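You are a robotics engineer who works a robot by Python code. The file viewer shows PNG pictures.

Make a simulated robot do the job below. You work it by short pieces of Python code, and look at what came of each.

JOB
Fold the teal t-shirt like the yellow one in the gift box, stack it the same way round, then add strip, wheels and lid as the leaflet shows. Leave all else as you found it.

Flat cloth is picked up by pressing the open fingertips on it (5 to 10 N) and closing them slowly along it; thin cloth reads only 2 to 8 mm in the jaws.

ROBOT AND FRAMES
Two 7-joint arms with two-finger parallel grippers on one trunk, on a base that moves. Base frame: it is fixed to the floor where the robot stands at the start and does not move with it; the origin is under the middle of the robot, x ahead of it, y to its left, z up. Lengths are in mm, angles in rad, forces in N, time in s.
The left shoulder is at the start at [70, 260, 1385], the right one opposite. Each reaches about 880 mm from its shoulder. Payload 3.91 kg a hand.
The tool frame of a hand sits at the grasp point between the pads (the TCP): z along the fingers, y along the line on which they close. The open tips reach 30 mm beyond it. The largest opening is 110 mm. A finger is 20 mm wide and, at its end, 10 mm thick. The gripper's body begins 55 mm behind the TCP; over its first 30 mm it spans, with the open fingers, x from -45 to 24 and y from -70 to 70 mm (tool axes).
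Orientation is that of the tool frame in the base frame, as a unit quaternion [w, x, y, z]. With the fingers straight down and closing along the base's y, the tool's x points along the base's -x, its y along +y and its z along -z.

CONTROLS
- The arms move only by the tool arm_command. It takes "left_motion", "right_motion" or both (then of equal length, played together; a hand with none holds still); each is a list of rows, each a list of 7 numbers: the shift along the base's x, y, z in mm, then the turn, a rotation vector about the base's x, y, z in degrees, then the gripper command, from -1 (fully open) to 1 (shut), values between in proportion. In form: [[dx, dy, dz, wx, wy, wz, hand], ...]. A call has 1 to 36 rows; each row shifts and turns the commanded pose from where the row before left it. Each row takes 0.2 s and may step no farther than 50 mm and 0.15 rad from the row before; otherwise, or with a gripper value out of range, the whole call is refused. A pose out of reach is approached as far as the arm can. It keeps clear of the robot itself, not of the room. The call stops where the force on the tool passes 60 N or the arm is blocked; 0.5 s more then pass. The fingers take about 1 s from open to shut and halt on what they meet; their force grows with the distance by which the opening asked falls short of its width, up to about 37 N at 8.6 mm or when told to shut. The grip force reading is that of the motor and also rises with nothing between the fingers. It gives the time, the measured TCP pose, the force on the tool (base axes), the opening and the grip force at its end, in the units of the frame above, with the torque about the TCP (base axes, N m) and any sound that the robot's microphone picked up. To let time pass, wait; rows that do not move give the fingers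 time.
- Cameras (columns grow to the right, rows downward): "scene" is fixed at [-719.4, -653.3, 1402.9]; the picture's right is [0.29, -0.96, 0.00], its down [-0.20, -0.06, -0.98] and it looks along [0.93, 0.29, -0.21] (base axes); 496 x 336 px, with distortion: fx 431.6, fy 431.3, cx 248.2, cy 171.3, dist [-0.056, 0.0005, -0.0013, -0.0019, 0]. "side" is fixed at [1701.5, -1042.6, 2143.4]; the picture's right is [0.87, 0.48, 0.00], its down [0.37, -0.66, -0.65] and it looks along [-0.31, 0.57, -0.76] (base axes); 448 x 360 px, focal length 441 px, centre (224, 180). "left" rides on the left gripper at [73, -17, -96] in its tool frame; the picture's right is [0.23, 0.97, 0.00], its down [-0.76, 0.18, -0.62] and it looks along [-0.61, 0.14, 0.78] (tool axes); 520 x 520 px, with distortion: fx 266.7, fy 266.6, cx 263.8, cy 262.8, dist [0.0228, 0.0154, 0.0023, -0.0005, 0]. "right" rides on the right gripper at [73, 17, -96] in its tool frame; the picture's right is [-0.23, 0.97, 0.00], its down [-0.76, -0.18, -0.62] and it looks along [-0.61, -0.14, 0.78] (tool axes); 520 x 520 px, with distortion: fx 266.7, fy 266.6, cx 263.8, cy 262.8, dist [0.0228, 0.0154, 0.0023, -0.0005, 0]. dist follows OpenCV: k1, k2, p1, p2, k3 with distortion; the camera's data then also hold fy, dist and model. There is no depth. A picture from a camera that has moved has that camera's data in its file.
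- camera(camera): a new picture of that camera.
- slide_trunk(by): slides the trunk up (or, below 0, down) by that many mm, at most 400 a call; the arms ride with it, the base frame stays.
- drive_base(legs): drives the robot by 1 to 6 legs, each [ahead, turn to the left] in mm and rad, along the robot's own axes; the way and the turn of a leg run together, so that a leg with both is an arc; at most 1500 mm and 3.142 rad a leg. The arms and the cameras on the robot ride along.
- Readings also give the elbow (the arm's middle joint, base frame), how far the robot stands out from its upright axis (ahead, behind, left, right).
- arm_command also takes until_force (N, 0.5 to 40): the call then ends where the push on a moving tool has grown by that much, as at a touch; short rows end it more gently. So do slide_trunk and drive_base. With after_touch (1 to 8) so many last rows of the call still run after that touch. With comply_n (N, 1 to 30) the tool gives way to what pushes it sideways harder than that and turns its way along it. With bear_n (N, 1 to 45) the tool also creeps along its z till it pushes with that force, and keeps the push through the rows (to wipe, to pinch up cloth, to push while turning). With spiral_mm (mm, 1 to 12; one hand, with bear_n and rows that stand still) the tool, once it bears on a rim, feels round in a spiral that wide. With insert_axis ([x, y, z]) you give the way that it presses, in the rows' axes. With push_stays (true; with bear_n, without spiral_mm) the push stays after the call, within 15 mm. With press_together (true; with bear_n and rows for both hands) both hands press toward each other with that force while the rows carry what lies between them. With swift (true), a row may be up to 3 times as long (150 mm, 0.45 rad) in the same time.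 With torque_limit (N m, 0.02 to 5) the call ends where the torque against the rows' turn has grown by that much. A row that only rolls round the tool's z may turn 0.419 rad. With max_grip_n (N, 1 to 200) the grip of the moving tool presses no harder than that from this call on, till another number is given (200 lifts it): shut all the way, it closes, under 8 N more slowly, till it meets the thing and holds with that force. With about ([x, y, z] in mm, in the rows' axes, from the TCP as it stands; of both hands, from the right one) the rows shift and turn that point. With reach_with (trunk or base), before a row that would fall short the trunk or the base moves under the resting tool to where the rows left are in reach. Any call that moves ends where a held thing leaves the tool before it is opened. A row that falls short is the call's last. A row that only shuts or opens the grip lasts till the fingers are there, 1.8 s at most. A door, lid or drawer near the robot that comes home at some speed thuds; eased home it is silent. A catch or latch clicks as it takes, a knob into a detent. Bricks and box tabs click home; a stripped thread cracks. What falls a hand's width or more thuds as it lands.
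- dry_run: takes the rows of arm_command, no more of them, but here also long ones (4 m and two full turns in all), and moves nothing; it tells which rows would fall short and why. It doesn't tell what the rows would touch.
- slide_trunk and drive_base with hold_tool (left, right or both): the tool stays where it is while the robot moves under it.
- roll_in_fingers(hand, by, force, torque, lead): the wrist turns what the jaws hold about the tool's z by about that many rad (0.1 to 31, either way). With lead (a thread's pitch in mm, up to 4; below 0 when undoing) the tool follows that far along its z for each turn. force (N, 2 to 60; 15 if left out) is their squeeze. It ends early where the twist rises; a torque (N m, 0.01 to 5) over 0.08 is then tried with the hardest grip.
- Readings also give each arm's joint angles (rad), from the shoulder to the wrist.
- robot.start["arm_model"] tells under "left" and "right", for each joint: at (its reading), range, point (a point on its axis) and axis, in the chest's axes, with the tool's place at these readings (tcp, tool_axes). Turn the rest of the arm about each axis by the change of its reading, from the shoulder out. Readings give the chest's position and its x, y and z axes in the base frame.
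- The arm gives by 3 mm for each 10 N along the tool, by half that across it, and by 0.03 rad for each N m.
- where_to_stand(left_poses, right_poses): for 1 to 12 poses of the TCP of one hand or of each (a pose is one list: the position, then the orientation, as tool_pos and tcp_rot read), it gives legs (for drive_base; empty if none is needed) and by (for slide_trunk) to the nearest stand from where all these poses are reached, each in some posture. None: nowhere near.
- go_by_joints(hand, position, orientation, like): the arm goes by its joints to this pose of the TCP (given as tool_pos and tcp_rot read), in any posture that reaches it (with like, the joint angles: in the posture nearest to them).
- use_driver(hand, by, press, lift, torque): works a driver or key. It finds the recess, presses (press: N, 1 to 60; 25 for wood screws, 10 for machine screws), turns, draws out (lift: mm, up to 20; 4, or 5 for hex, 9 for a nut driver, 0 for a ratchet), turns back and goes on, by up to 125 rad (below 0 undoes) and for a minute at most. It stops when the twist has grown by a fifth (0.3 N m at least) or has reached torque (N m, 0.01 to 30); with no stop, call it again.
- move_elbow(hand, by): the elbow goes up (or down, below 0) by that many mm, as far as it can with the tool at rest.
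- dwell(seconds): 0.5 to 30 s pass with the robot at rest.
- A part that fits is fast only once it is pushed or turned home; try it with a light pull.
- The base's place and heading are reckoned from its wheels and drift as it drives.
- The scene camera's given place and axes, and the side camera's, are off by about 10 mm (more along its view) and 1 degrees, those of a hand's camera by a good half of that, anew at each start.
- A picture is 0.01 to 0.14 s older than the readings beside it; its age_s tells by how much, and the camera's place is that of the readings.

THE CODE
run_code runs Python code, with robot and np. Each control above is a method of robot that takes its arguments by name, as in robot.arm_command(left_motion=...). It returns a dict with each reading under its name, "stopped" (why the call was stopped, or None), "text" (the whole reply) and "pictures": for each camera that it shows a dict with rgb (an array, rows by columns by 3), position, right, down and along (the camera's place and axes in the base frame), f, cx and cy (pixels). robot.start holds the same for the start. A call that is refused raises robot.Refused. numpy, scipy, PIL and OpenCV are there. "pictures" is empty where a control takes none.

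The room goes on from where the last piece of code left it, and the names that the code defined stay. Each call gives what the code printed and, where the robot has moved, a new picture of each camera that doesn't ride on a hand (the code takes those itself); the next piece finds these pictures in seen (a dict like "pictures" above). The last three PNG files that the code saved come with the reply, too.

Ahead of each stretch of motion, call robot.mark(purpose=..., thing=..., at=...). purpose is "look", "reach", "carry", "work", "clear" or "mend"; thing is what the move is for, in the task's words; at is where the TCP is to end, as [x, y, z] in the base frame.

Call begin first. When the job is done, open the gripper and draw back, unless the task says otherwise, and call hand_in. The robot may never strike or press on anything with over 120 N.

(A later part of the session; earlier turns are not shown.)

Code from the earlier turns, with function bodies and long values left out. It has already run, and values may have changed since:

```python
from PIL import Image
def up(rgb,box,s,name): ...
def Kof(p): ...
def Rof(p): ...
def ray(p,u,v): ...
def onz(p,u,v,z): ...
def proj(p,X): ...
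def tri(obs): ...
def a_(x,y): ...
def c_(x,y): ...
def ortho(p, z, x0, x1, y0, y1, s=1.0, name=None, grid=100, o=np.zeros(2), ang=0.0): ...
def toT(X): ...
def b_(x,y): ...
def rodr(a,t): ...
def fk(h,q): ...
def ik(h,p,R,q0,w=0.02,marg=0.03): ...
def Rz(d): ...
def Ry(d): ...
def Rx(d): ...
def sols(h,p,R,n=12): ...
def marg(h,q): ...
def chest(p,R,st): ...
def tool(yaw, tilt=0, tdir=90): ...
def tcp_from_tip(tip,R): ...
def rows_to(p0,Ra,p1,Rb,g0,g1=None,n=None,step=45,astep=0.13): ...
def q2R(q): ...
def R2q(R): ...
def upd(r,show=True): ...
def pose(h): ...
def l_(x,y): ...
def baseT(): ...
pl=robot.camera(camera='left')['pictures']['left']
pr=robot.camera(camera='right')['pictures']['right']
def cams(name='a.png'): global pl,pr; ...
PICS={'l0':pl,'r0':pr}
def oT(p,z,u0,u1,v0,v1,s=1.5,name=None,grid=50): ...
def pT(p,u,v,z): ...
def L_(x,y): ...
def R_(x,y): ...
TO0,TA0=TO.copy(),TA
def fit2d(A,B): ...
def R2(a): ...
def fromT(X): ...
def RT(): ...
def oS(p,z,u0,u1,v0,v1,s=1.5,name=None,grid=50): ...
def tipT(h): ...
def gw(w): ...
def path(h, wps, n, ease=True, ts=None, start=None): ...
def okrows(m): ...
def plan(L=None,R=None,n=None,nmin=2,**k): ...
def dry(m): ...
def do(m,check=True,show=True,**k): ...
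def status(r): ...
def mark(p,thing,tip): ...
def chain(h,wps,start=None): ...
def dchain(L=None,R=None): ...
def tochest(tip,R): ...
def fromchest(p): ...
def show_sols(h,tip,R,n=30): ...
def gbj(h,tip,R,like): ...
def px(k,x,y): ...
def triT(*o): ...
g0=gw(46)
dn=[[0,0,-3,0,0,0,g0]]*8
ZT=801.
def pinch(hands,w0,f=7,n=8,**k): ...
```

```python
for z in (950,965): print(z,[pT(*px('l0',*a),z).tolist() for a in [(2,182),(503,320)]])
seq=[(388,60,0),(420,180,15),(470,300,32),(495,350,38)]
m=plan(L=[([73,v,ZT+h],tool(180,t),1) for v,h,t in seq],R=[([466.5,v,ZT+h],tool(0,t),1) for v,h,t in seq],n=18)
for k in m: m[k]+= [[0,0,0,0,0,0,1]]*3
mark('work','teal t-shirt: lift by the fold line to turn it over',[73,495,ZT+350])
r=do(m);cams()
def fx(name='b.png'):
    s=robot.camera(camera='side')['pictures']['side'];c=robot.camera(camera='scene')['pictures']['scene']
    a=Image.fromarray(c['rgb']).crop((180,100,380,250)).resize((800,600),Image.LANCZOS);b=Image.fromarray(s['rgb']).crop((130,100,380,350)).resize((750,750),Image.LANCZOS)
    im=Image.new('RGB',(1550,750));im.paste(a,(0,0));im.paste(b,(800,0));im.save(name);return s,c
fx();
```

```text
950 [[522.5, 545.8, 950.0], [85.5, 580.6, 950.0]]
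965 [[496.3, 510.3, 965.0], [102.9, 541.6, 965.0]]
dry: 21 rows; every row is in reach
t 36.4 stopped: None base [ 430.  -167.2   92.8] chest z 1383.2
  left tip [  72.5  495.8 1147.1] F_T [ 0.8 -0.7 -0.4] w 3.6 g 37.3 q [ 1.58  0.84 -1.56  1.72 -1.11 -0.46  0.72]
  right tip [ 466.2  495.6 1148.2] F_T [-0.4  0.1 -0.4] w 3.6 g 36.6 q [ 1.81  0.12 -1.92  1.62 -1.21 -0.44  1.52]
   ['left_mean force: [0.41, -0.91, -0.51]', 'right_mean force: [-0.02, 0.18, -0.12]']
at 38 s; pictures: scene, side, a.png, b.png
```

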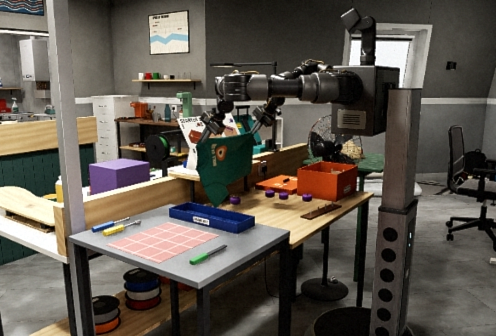

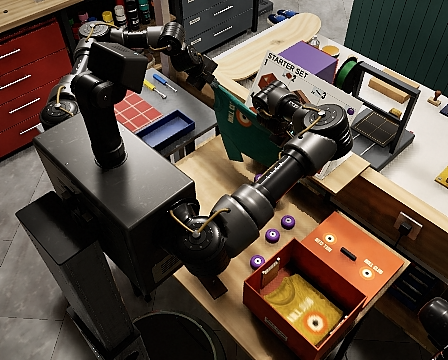

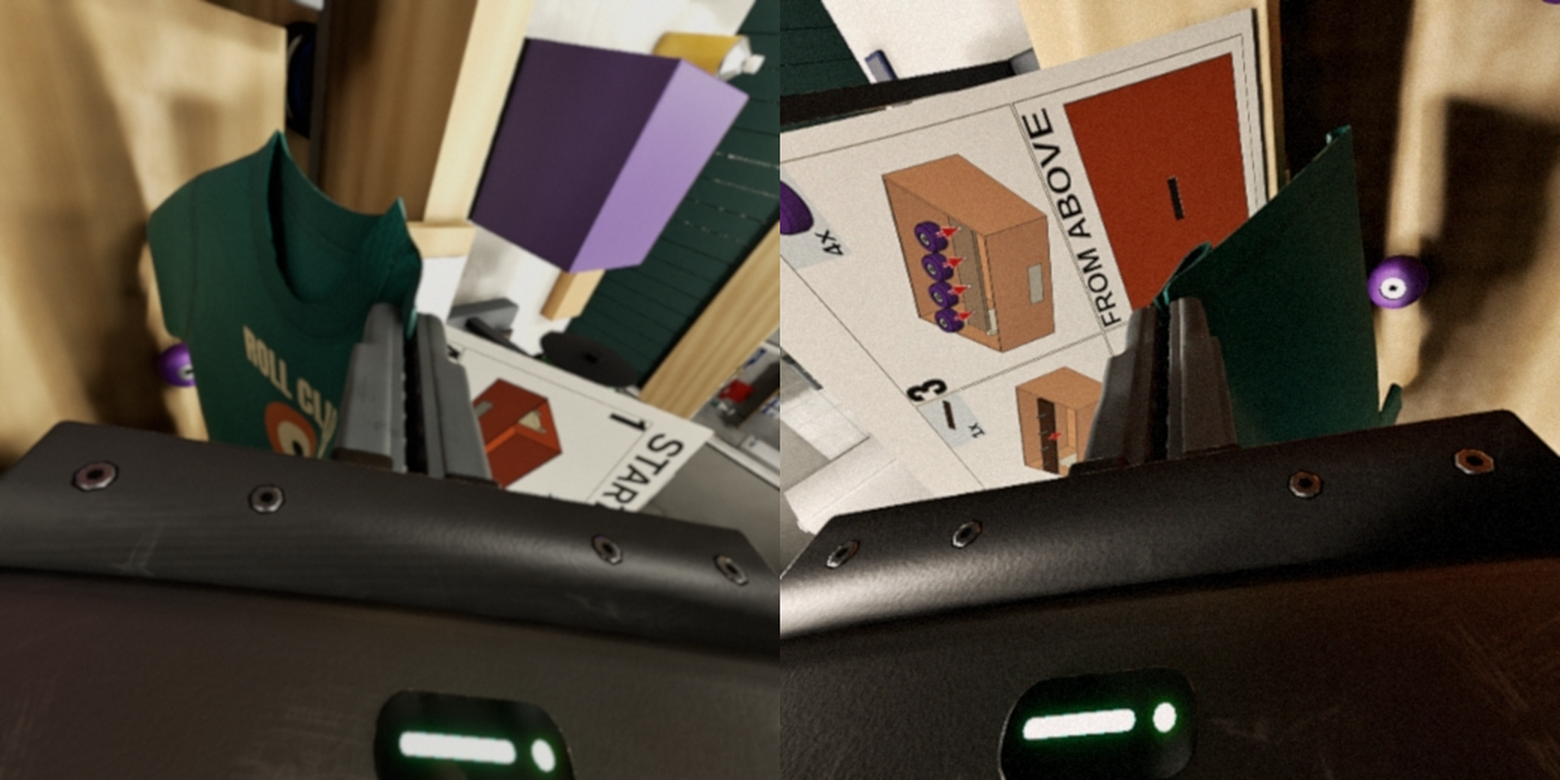

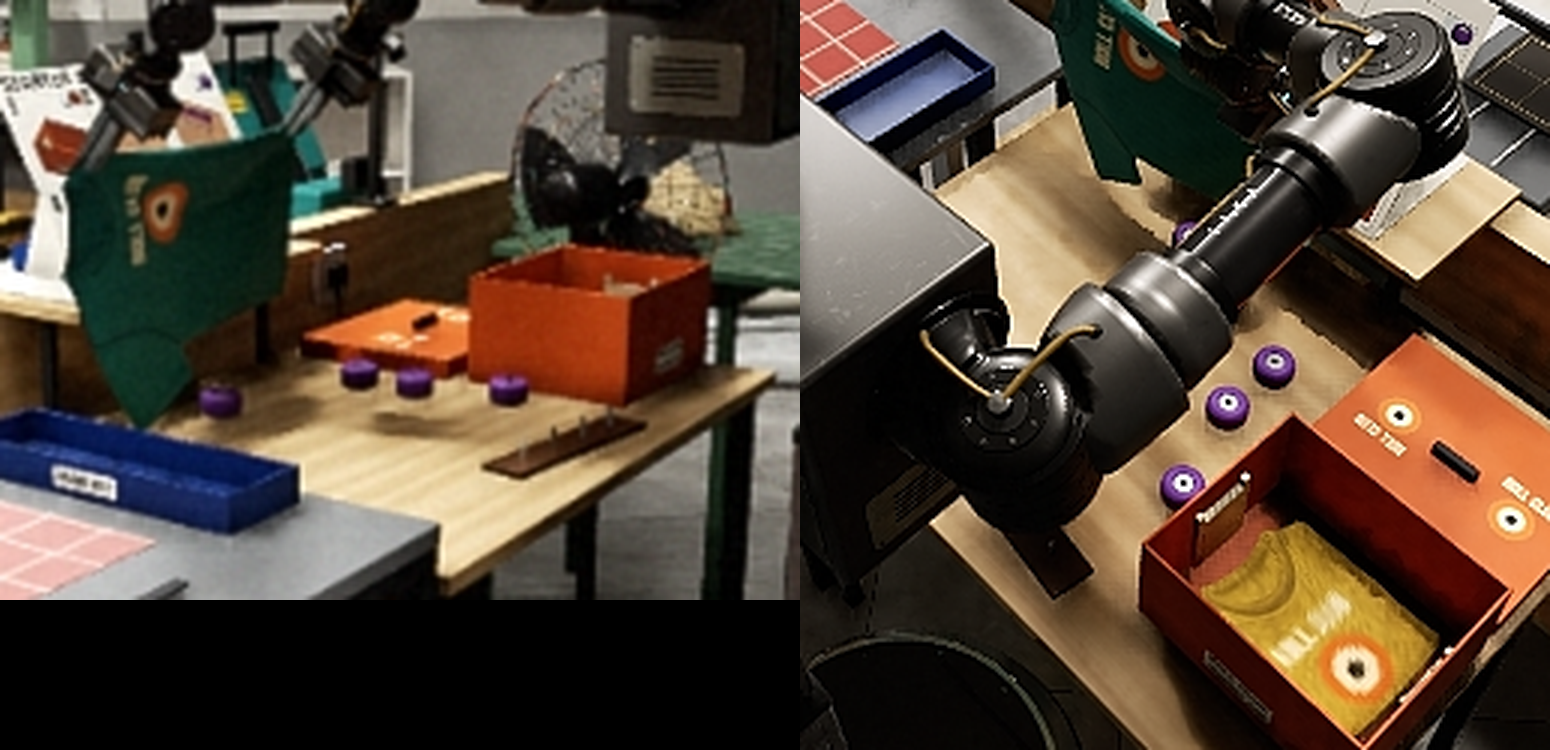

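```python
PICS['l2']=pl;PICS['r2']=pr
def gam(rgb,g=0.6): return (255*(rgb/255.)**g).astype('u1')
up(gam(pl['rgb']),(80,70,340,320),4,'a.png')
up(gam(pr['rgb']),(210,60,450,320),4,'b.png')
im=Image.fromarray(pr['rgb']).crop((0,60,260,330)).rotate(-90-18,Image.BICUBIC,expand=True);im.resize((im.width*4,im.height*4),Image.LANCZOS).save('c.png')
sc=seen['scene']
def oC(u,v,z): 
    X=onz(sc,u,v,z);return np.r_[R2(-TA0)@(X[:2]-TO0),z].round()
print(oC(180+145/4,100+428/4,785),oC(180+145/4,100+428/4,815))
```

```text
[199. 539. 785.] [123. 477. 815.]
at 38 s; pictures: a.png, b.png, c.png
```

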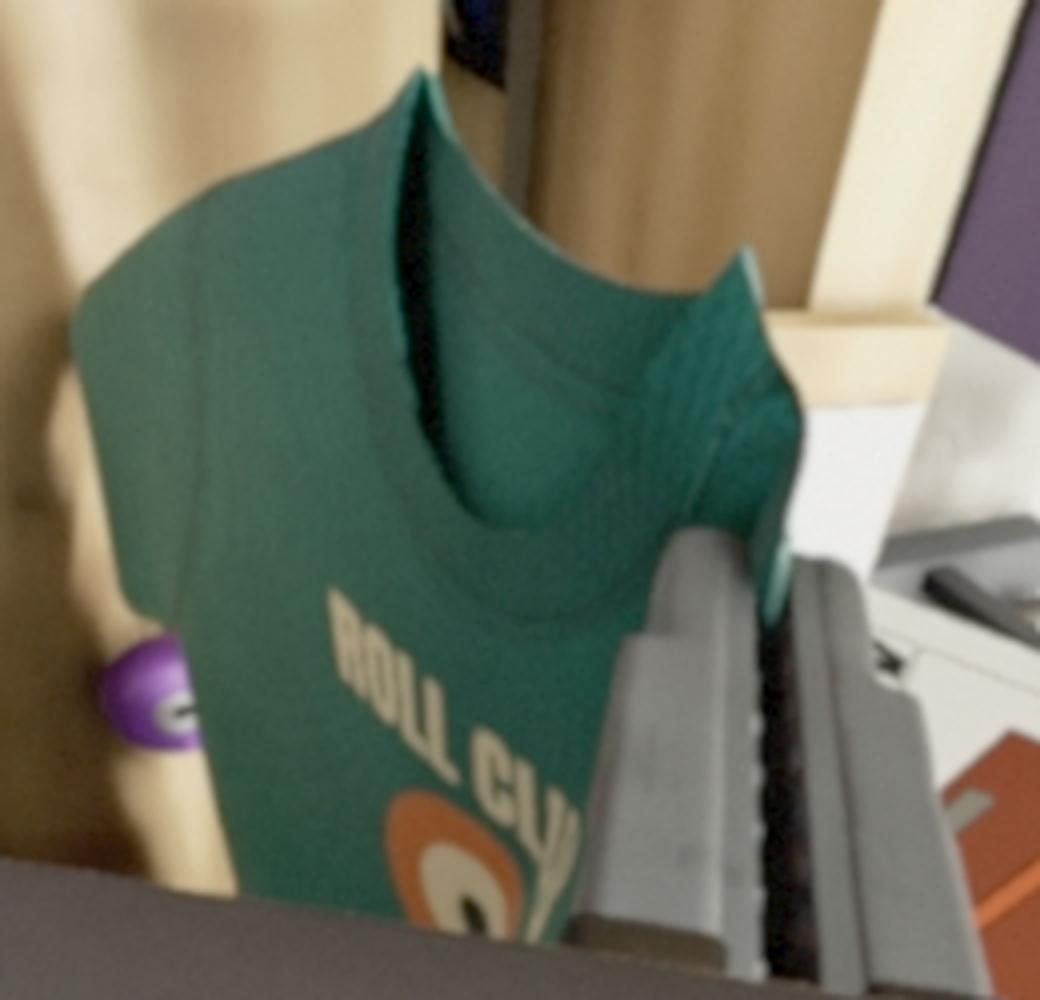

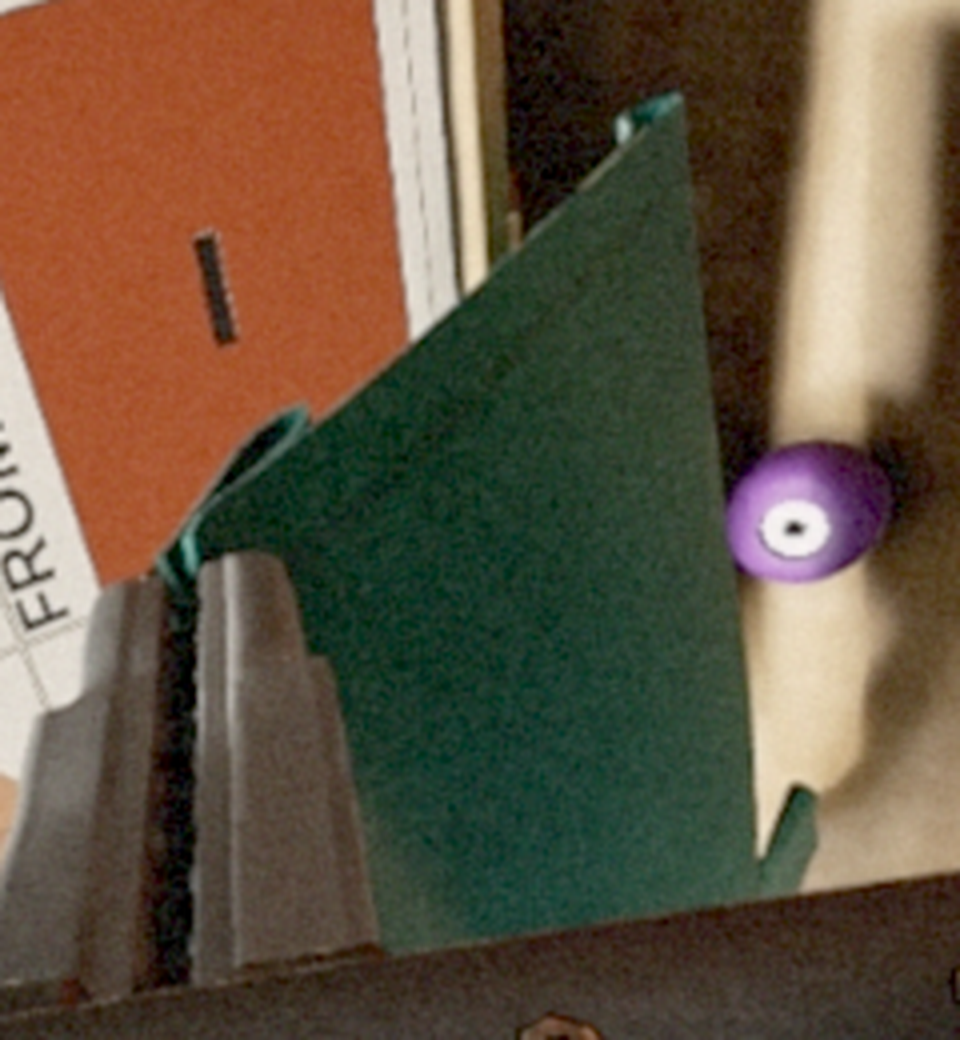

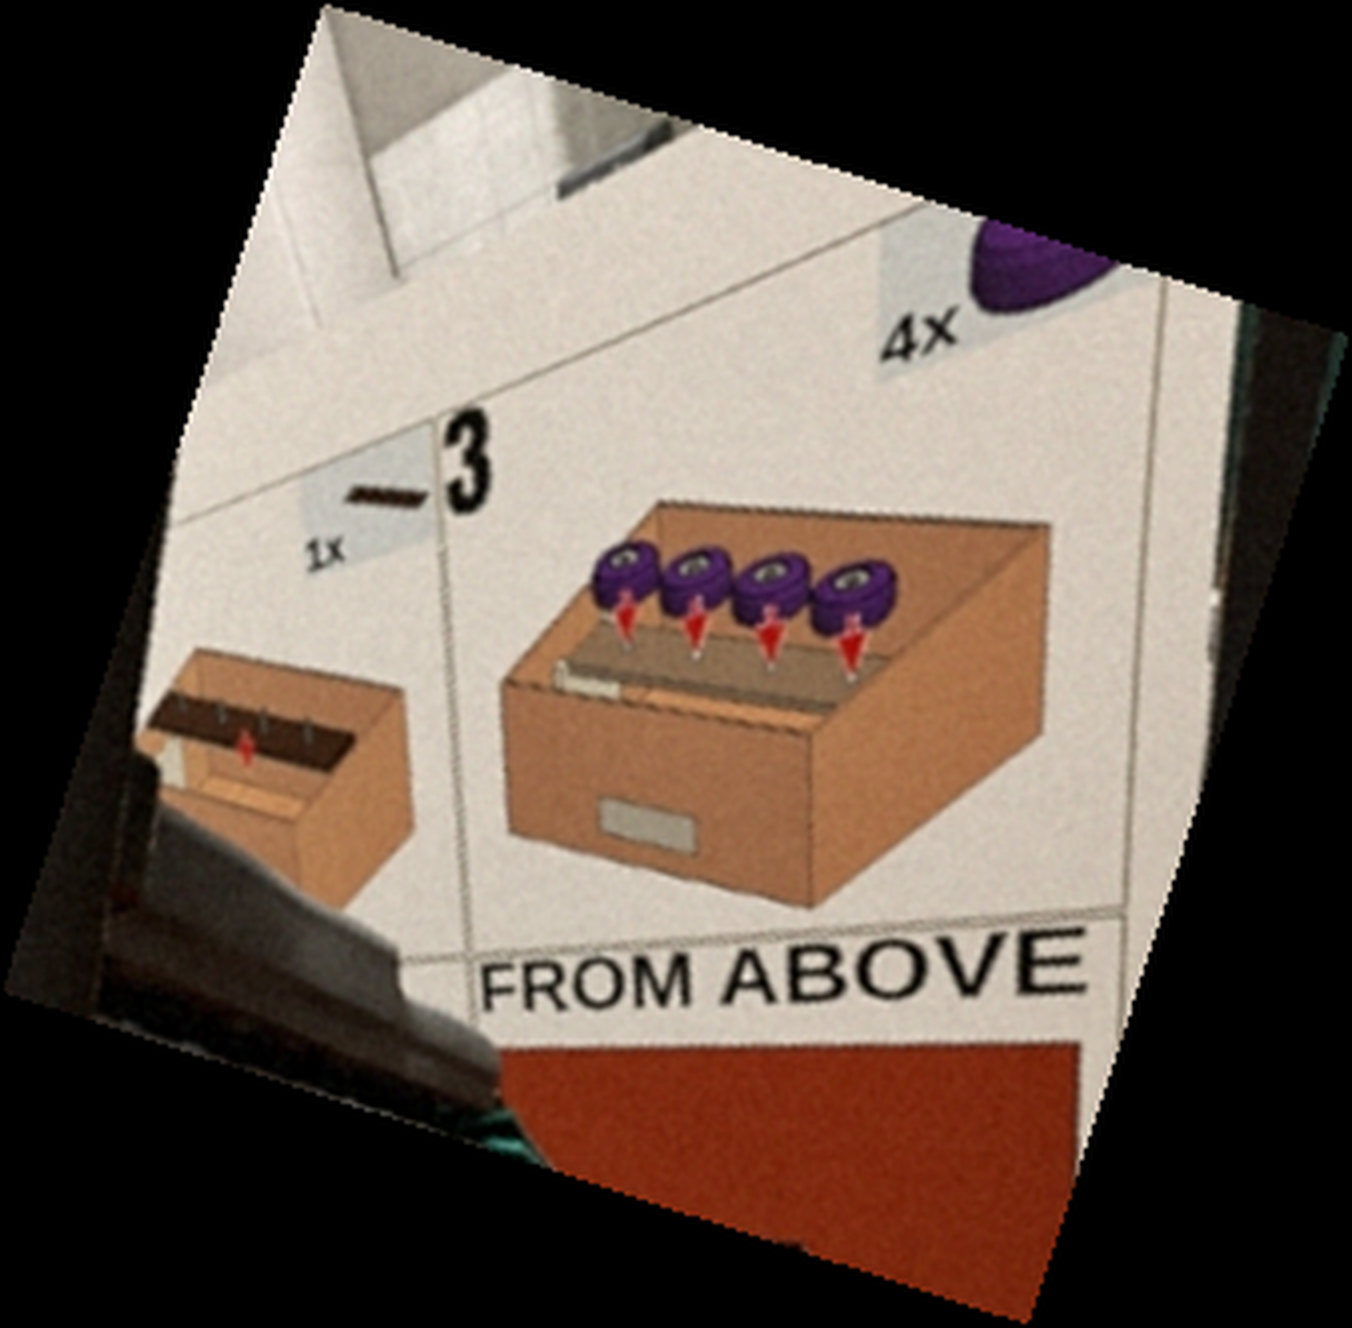

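```python
seq=[(488,323,37),(440,282,36),(340,182,33),(240,82,30),(190,32,28),(160,13,28)]
m=plan(L=[([73,v,ZT+h],tool(180,t),1) for v,h,t in seq],R=[([466.5,v,ZT+h],tool(0,t),1) for v,h,t in seq],n=22)
mark('work','teal t-shirt: lay it print down, first side folded in',[73,160,ZT+13])
r=do(m);cams();fx();
```

```text
dry: 22 rows; every row is in reach
t 42.7 stopped: None base [ 430.  -167.2   92.8] chest z 1382.7
  left tip [ 73.1 159.5 814.1] F_T [ 0.5 -0.2 -0.2] w 3.6 g 37.0 q [ 0.63  1.07 -1.92  2.03  0.3  -0.92 -0.11]
  right tip [466.7 159.4 814.1] F_T [0.3 0.  0.2] w 3.6 g 36.6 q [ 1.08 -0.28 -2.44  1.79 -1.41 -0.98  2.46]
at 43 s; pictures: scene, side, a.png, b.png
```

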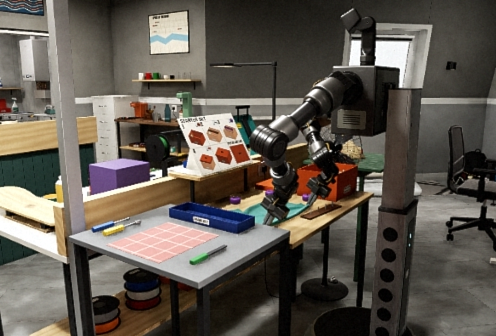

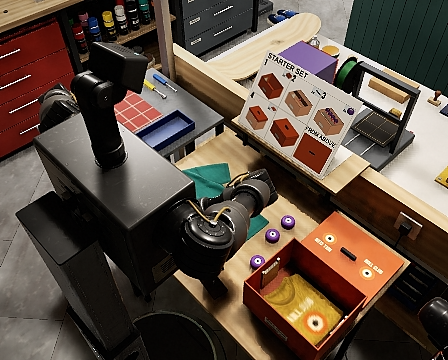

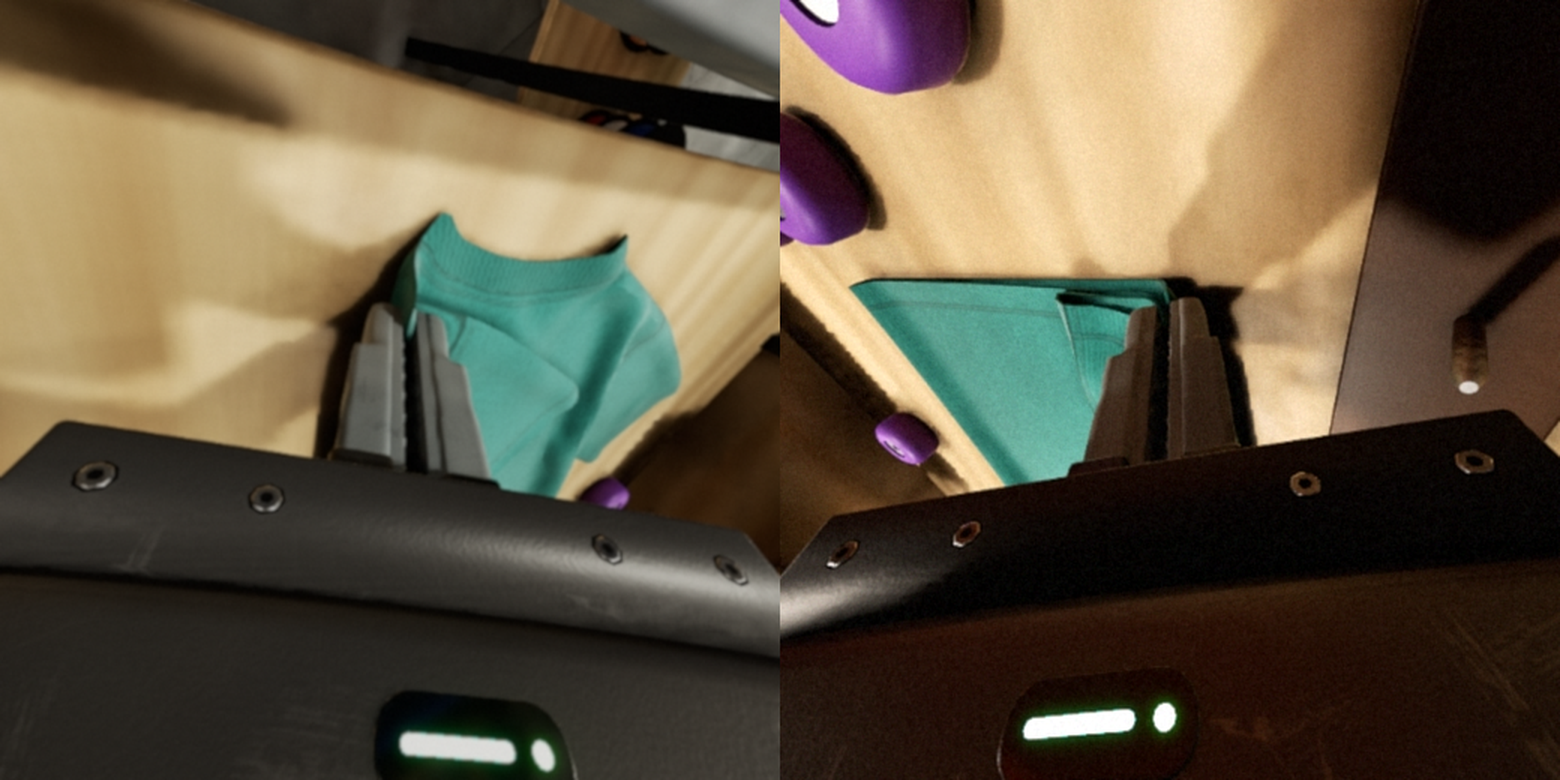

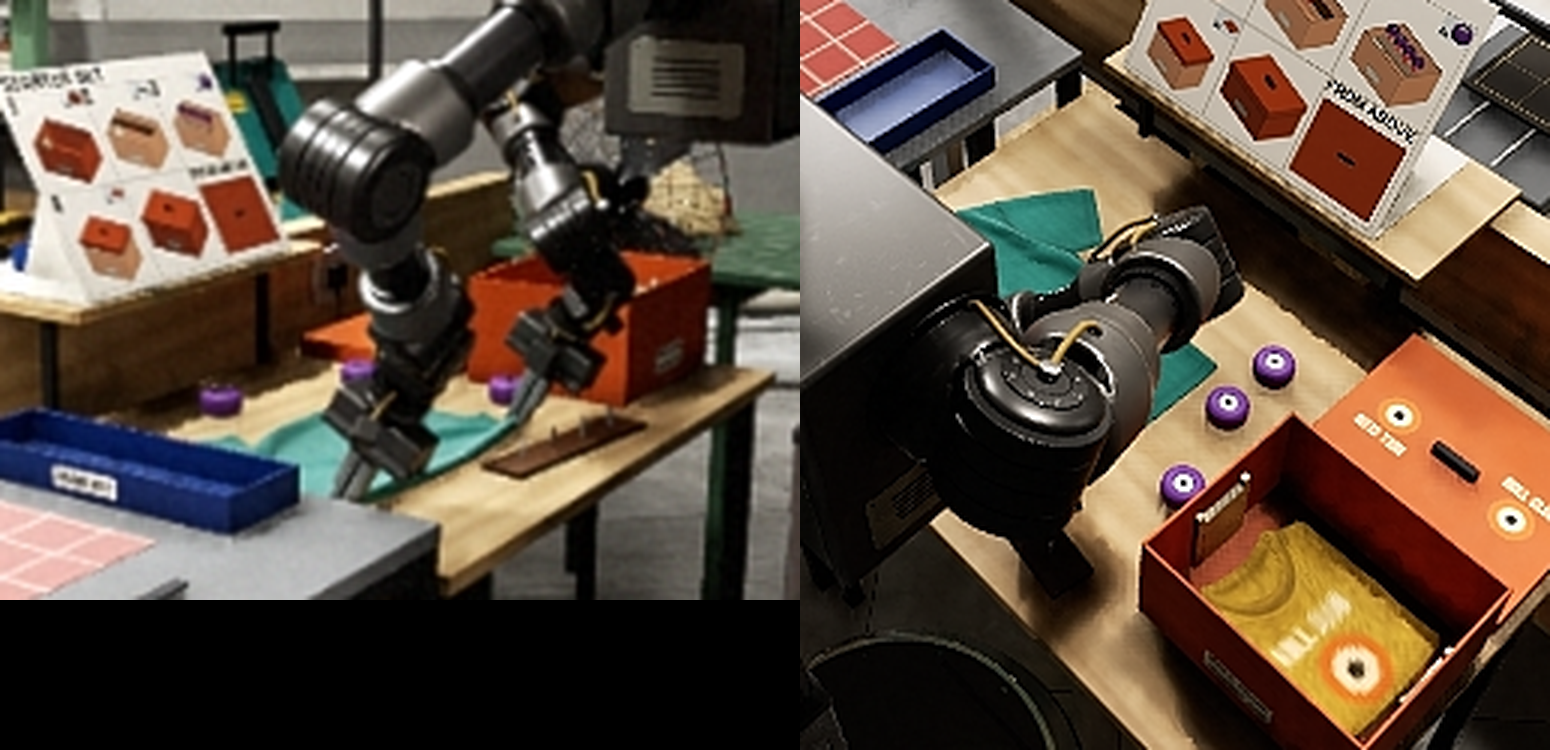

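```python
PICS['l3']=pl;PICS['r3']=pr
oT(pl,803,-10,400,80,560,2,'a.png');oT(pr,803,200,600,50,560,2,'b.png')
s=seen['side'];oS(s,787,0,600,100,600,2,'c.png')
```

```text
at 43 s; pictures: a.png, b.png, c.png
```

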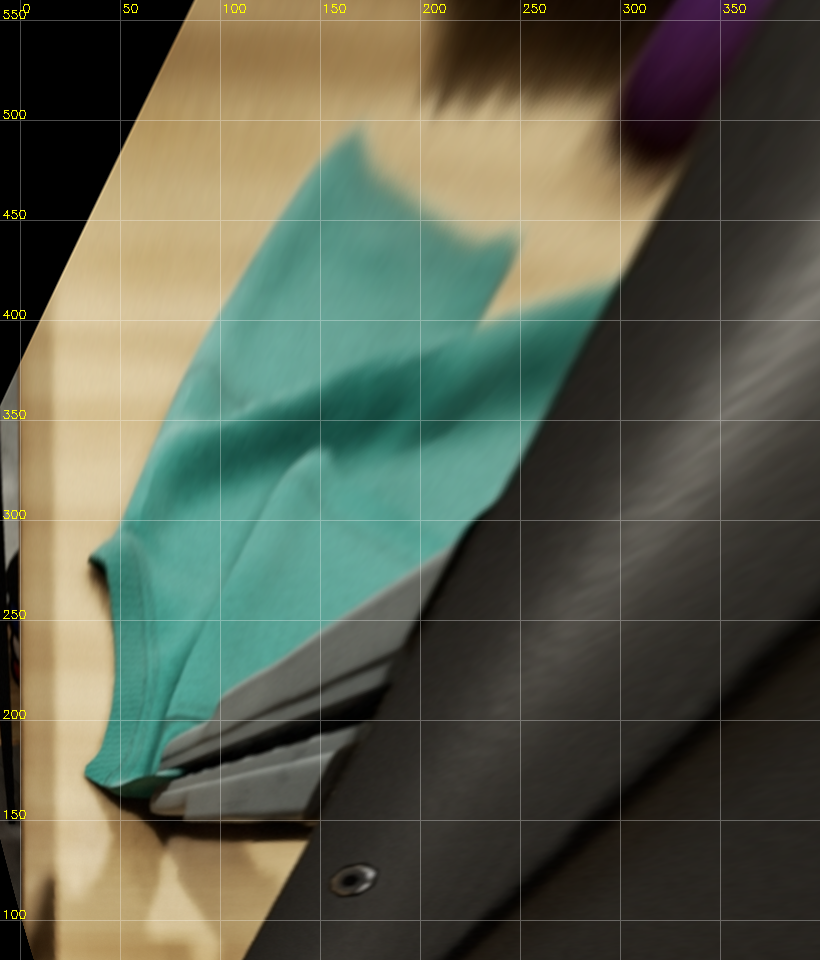

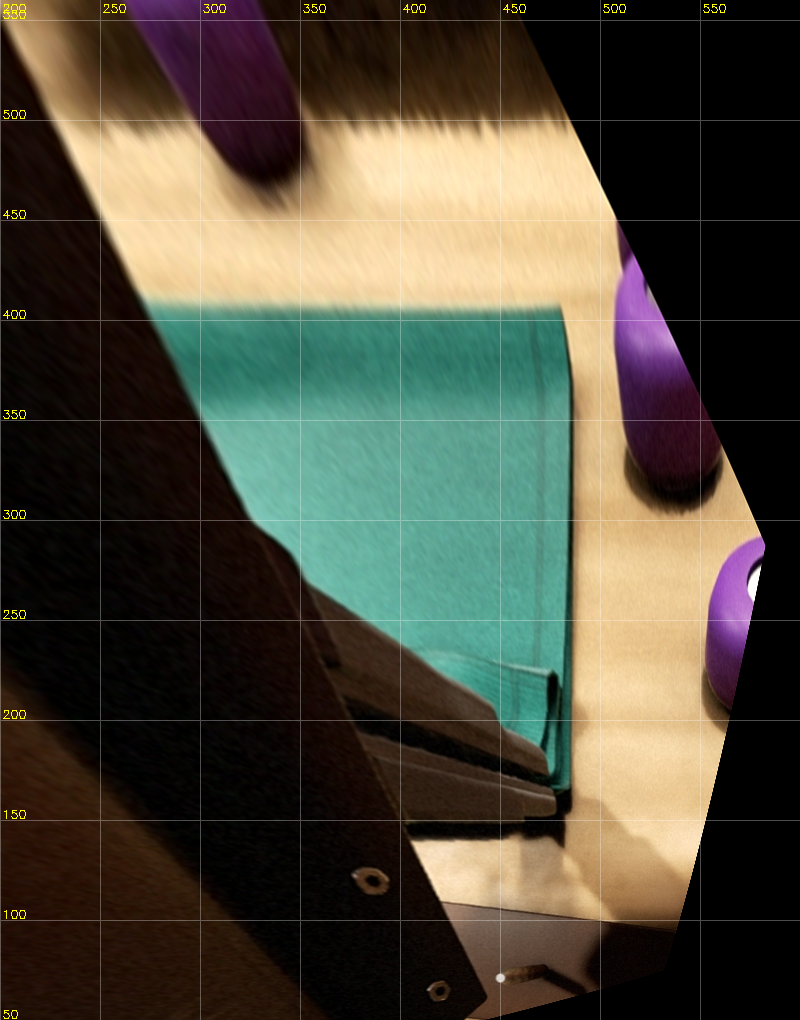

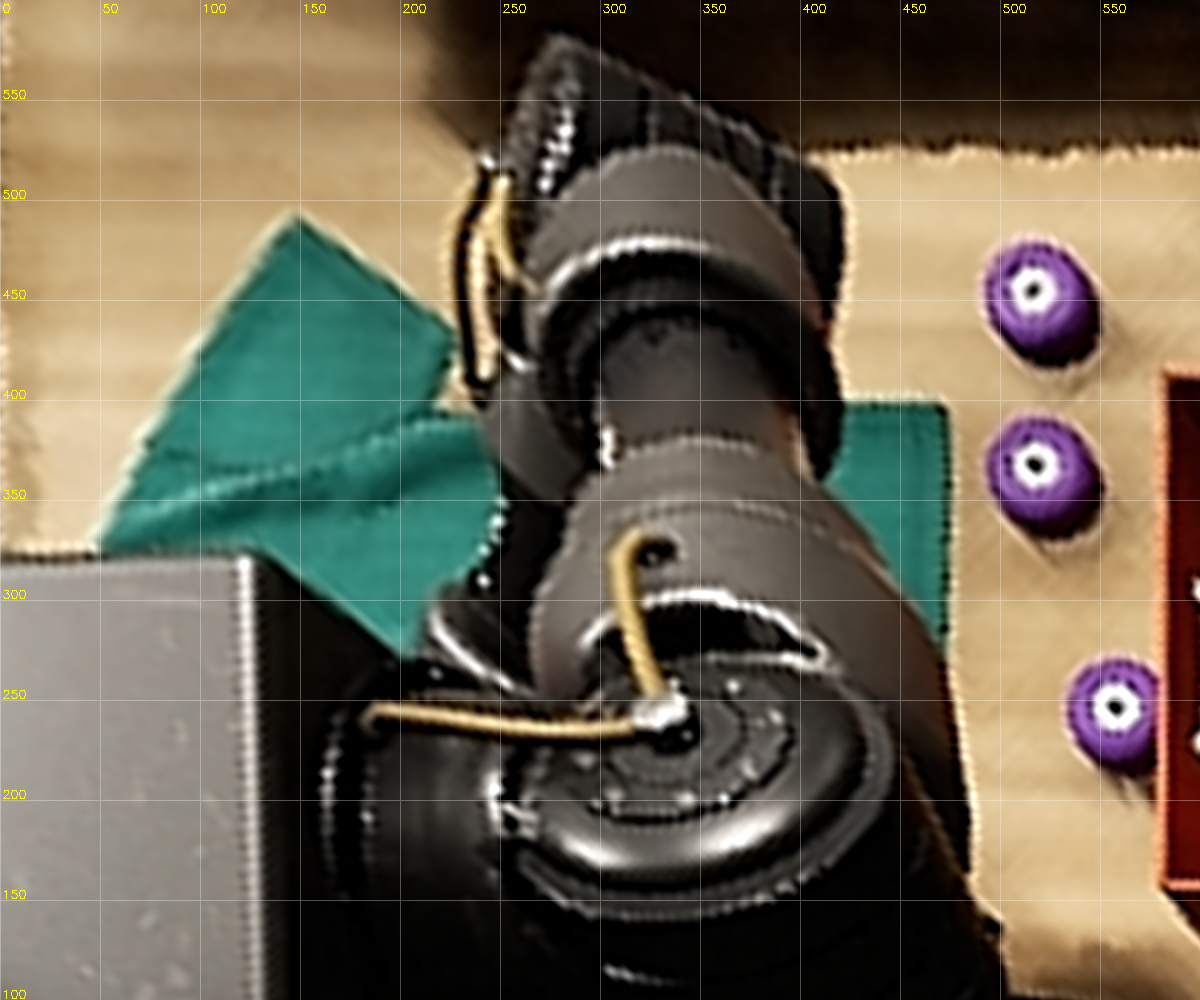

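```python
g1=gw(26);g0=gw(40)
mark('clear','teal t-shirt: let go of the first fold',[73,150,ZT+60])
op=[[0,0,0,0,0,0,gw(10)],[0,0,1,0,0,0,gw(20)],[0,0,2,0,0,0,g1]]
r=do(dict(left_motion=op,right_motion=op),check=False,show=False)
mark('reach','teal t-shirt: far sleeve and far hem corner',[150,440,ZT])
m=plan(L=[([73,148,ZT+50],tool(180,26),g1),([85,200,ZT+130],tool(180,12),g0),([110,330,ZT+170],tool(180,0),g0)],
       R=[([466.5,148,ZT+50],tool(0,26),g1),([466,200,ZT+130],tool(0,12),g0),([466,320,ZT+170],tool(0,0),g0)],n=11)
r=do(m);cams();PICS['l4']=pl;PICS['r4']=pr
def both(z=805,box=(-10,600,60,560),s=2,name='b.png',split=290):
    A=oT(pl,z,*box,s);B=oT(pr,z,*box,s);k=int((split-box[0])*s);A[:,k:]=B[:,k:];Image.fromarray(A).save(name)
both();fx('c.png');
```

```text
dry: 11 rows; every row is in reach
t 51.2 stopped: None base [ 430.  -167.2   92.8] chest z 1383.9
  left tip [110.8 330.4 972.1] F_T [ 0.  -0.1  0.2] w 41.2 g 0.0 q [ 1.48  0.68 -1.86  1.7  -1.24 -0.11  0.96]
  right tip [466.  319.7 971.2] F_T [-0.2 -0.5  0. ] w 40.5 g 0.1 q [ 1.58  0.08 -2.04  1.64 -1.1  -0.02  1.59]
at 51 s; pictures: scene, side, a.png, b.png, c.png
```

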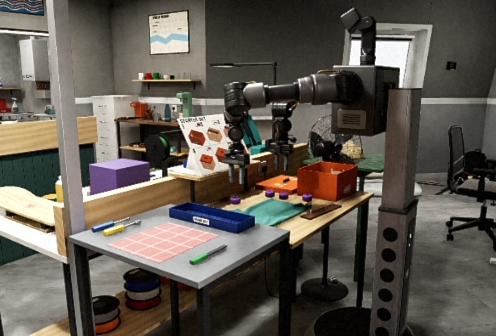

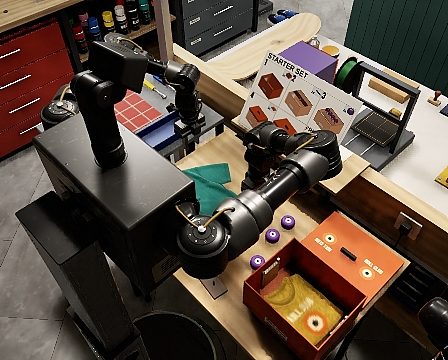

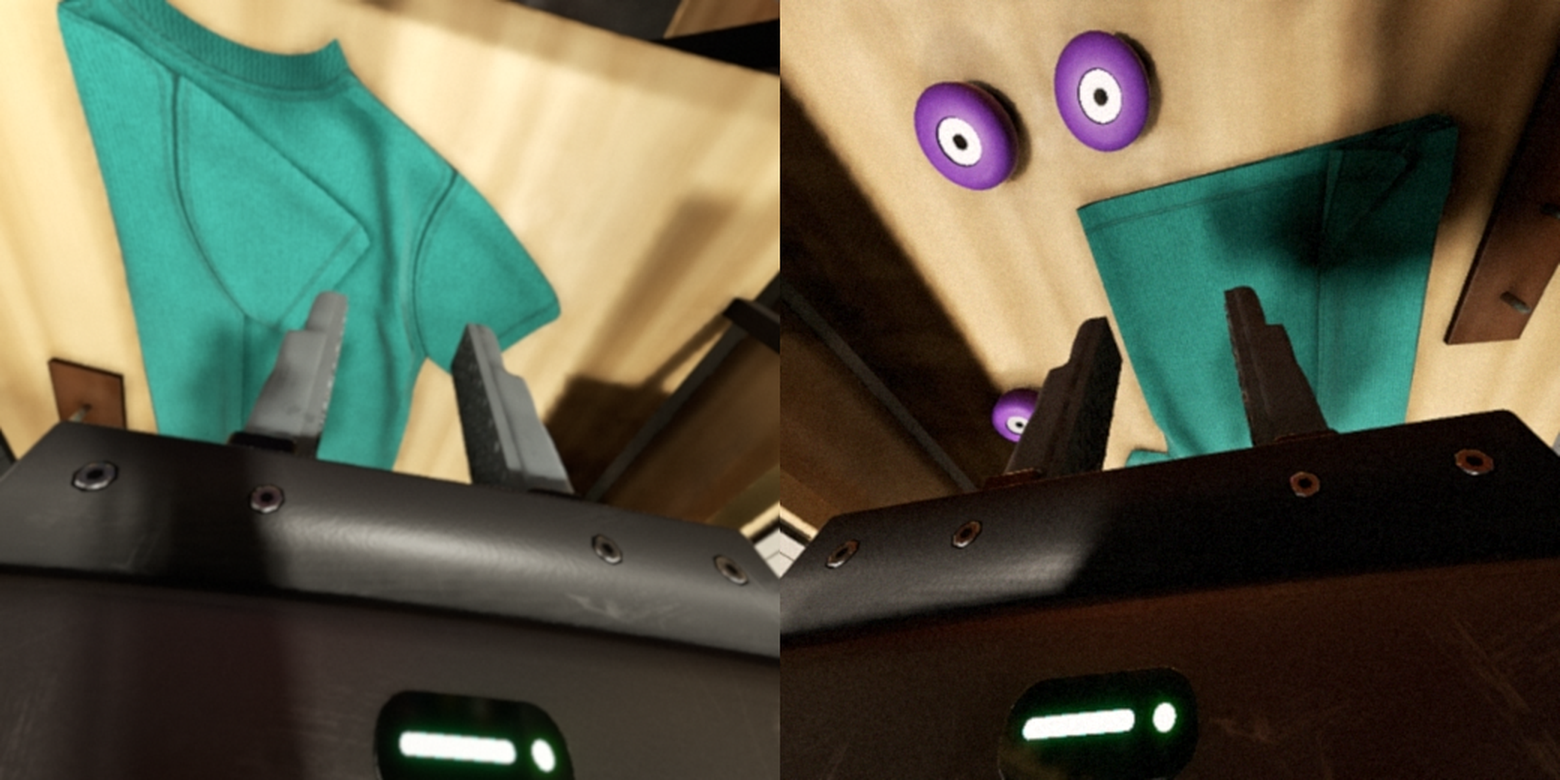

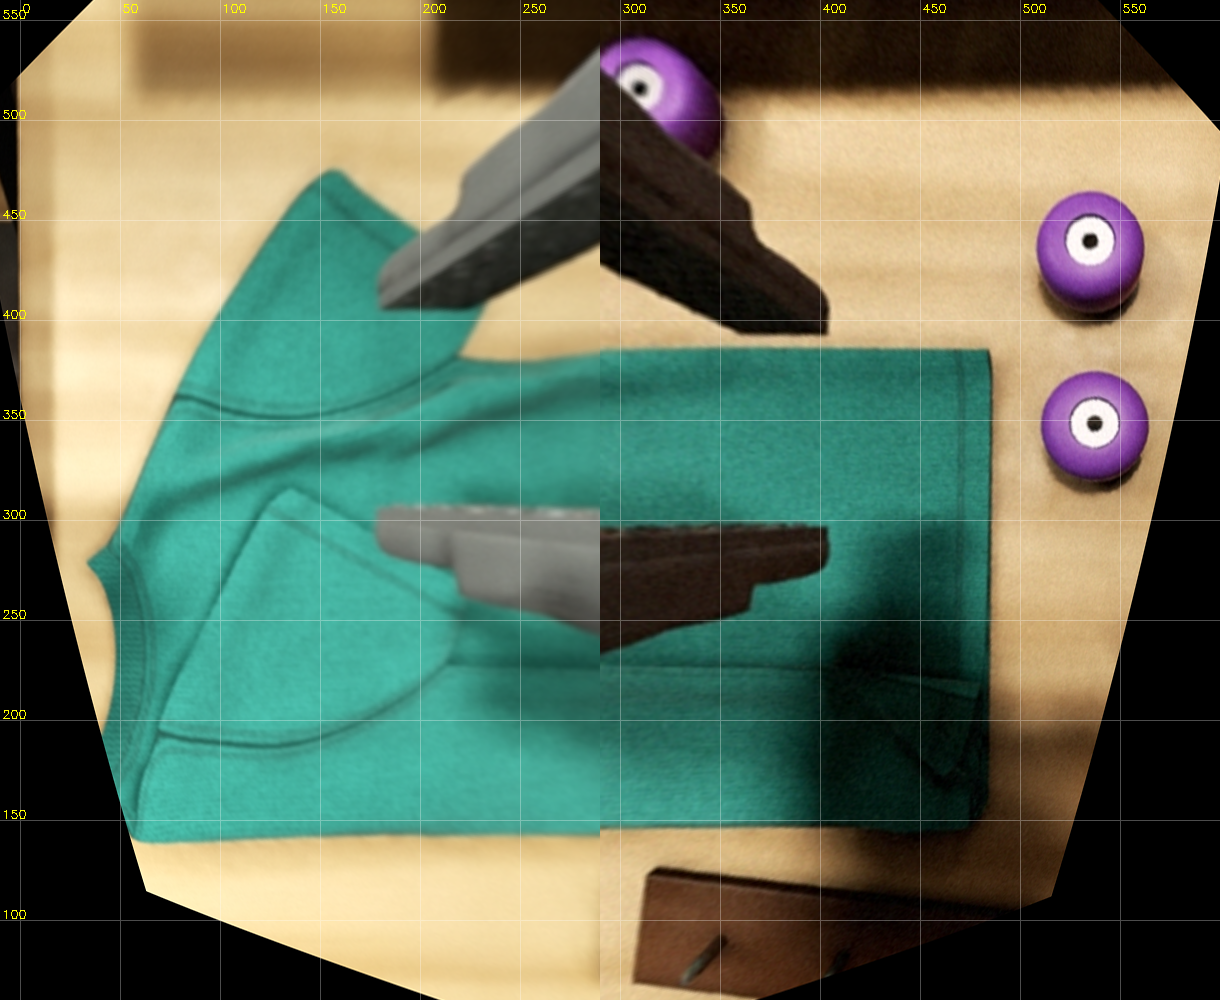

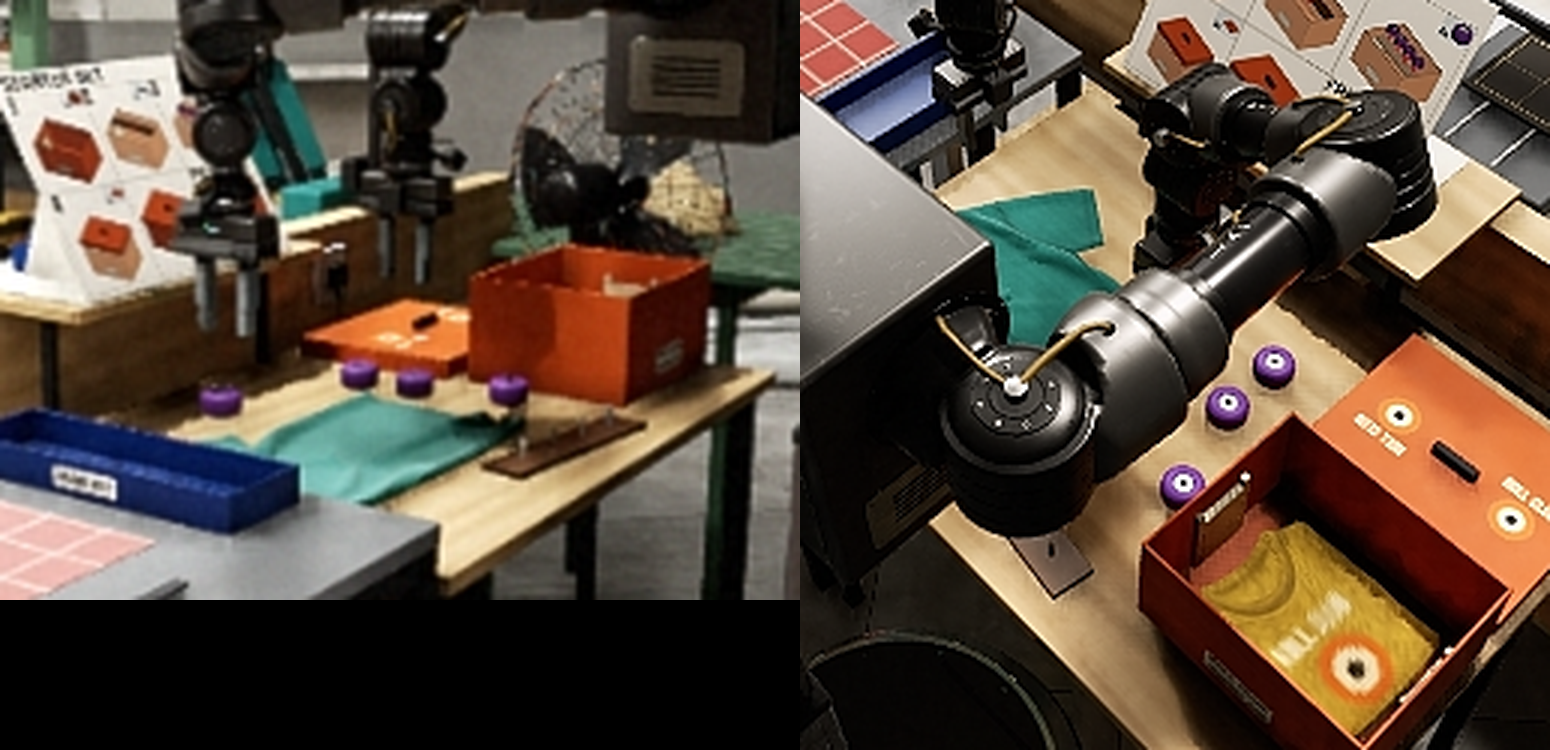

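```python
up(gam(pr['rgb'],.5),(180,50,480,320),4,'a.png')
p=dict(pr);p['rgb']=gam(pr['rgb'],.5);oT(p,806,330,520,110,420,3.5,'b.png')
up(gam(seen['scene']['rgb'],1.3),(225,185,325,235),12,'c.png')
print('hem corner',triT(('r3',851,287),('r4',1077,208)))
print('sleeve tip',triT(('l3',681,385),('l4',559,308)))
print('collar tip',triT(('l3',627,236),('l4',336,39)))
print('inner sleeve tip',triT(('l3',579,393),('l4',369,243)))
```

```text
hem corner (array([484.7, 382.9, 810.1]), [1.0, 0.9])
sleeve tip (array([149.9, 469.9, 809.6]), [0.6, 0.7])
collar tip (array([ 33.6, 278.9, 804.7]), [0.6, 0.6])
inner sleeve tip (array([132. , 316. , 810.5]), [1.0, 0.9])
at 51 s; pictures: a.png, b.png, c.png
```

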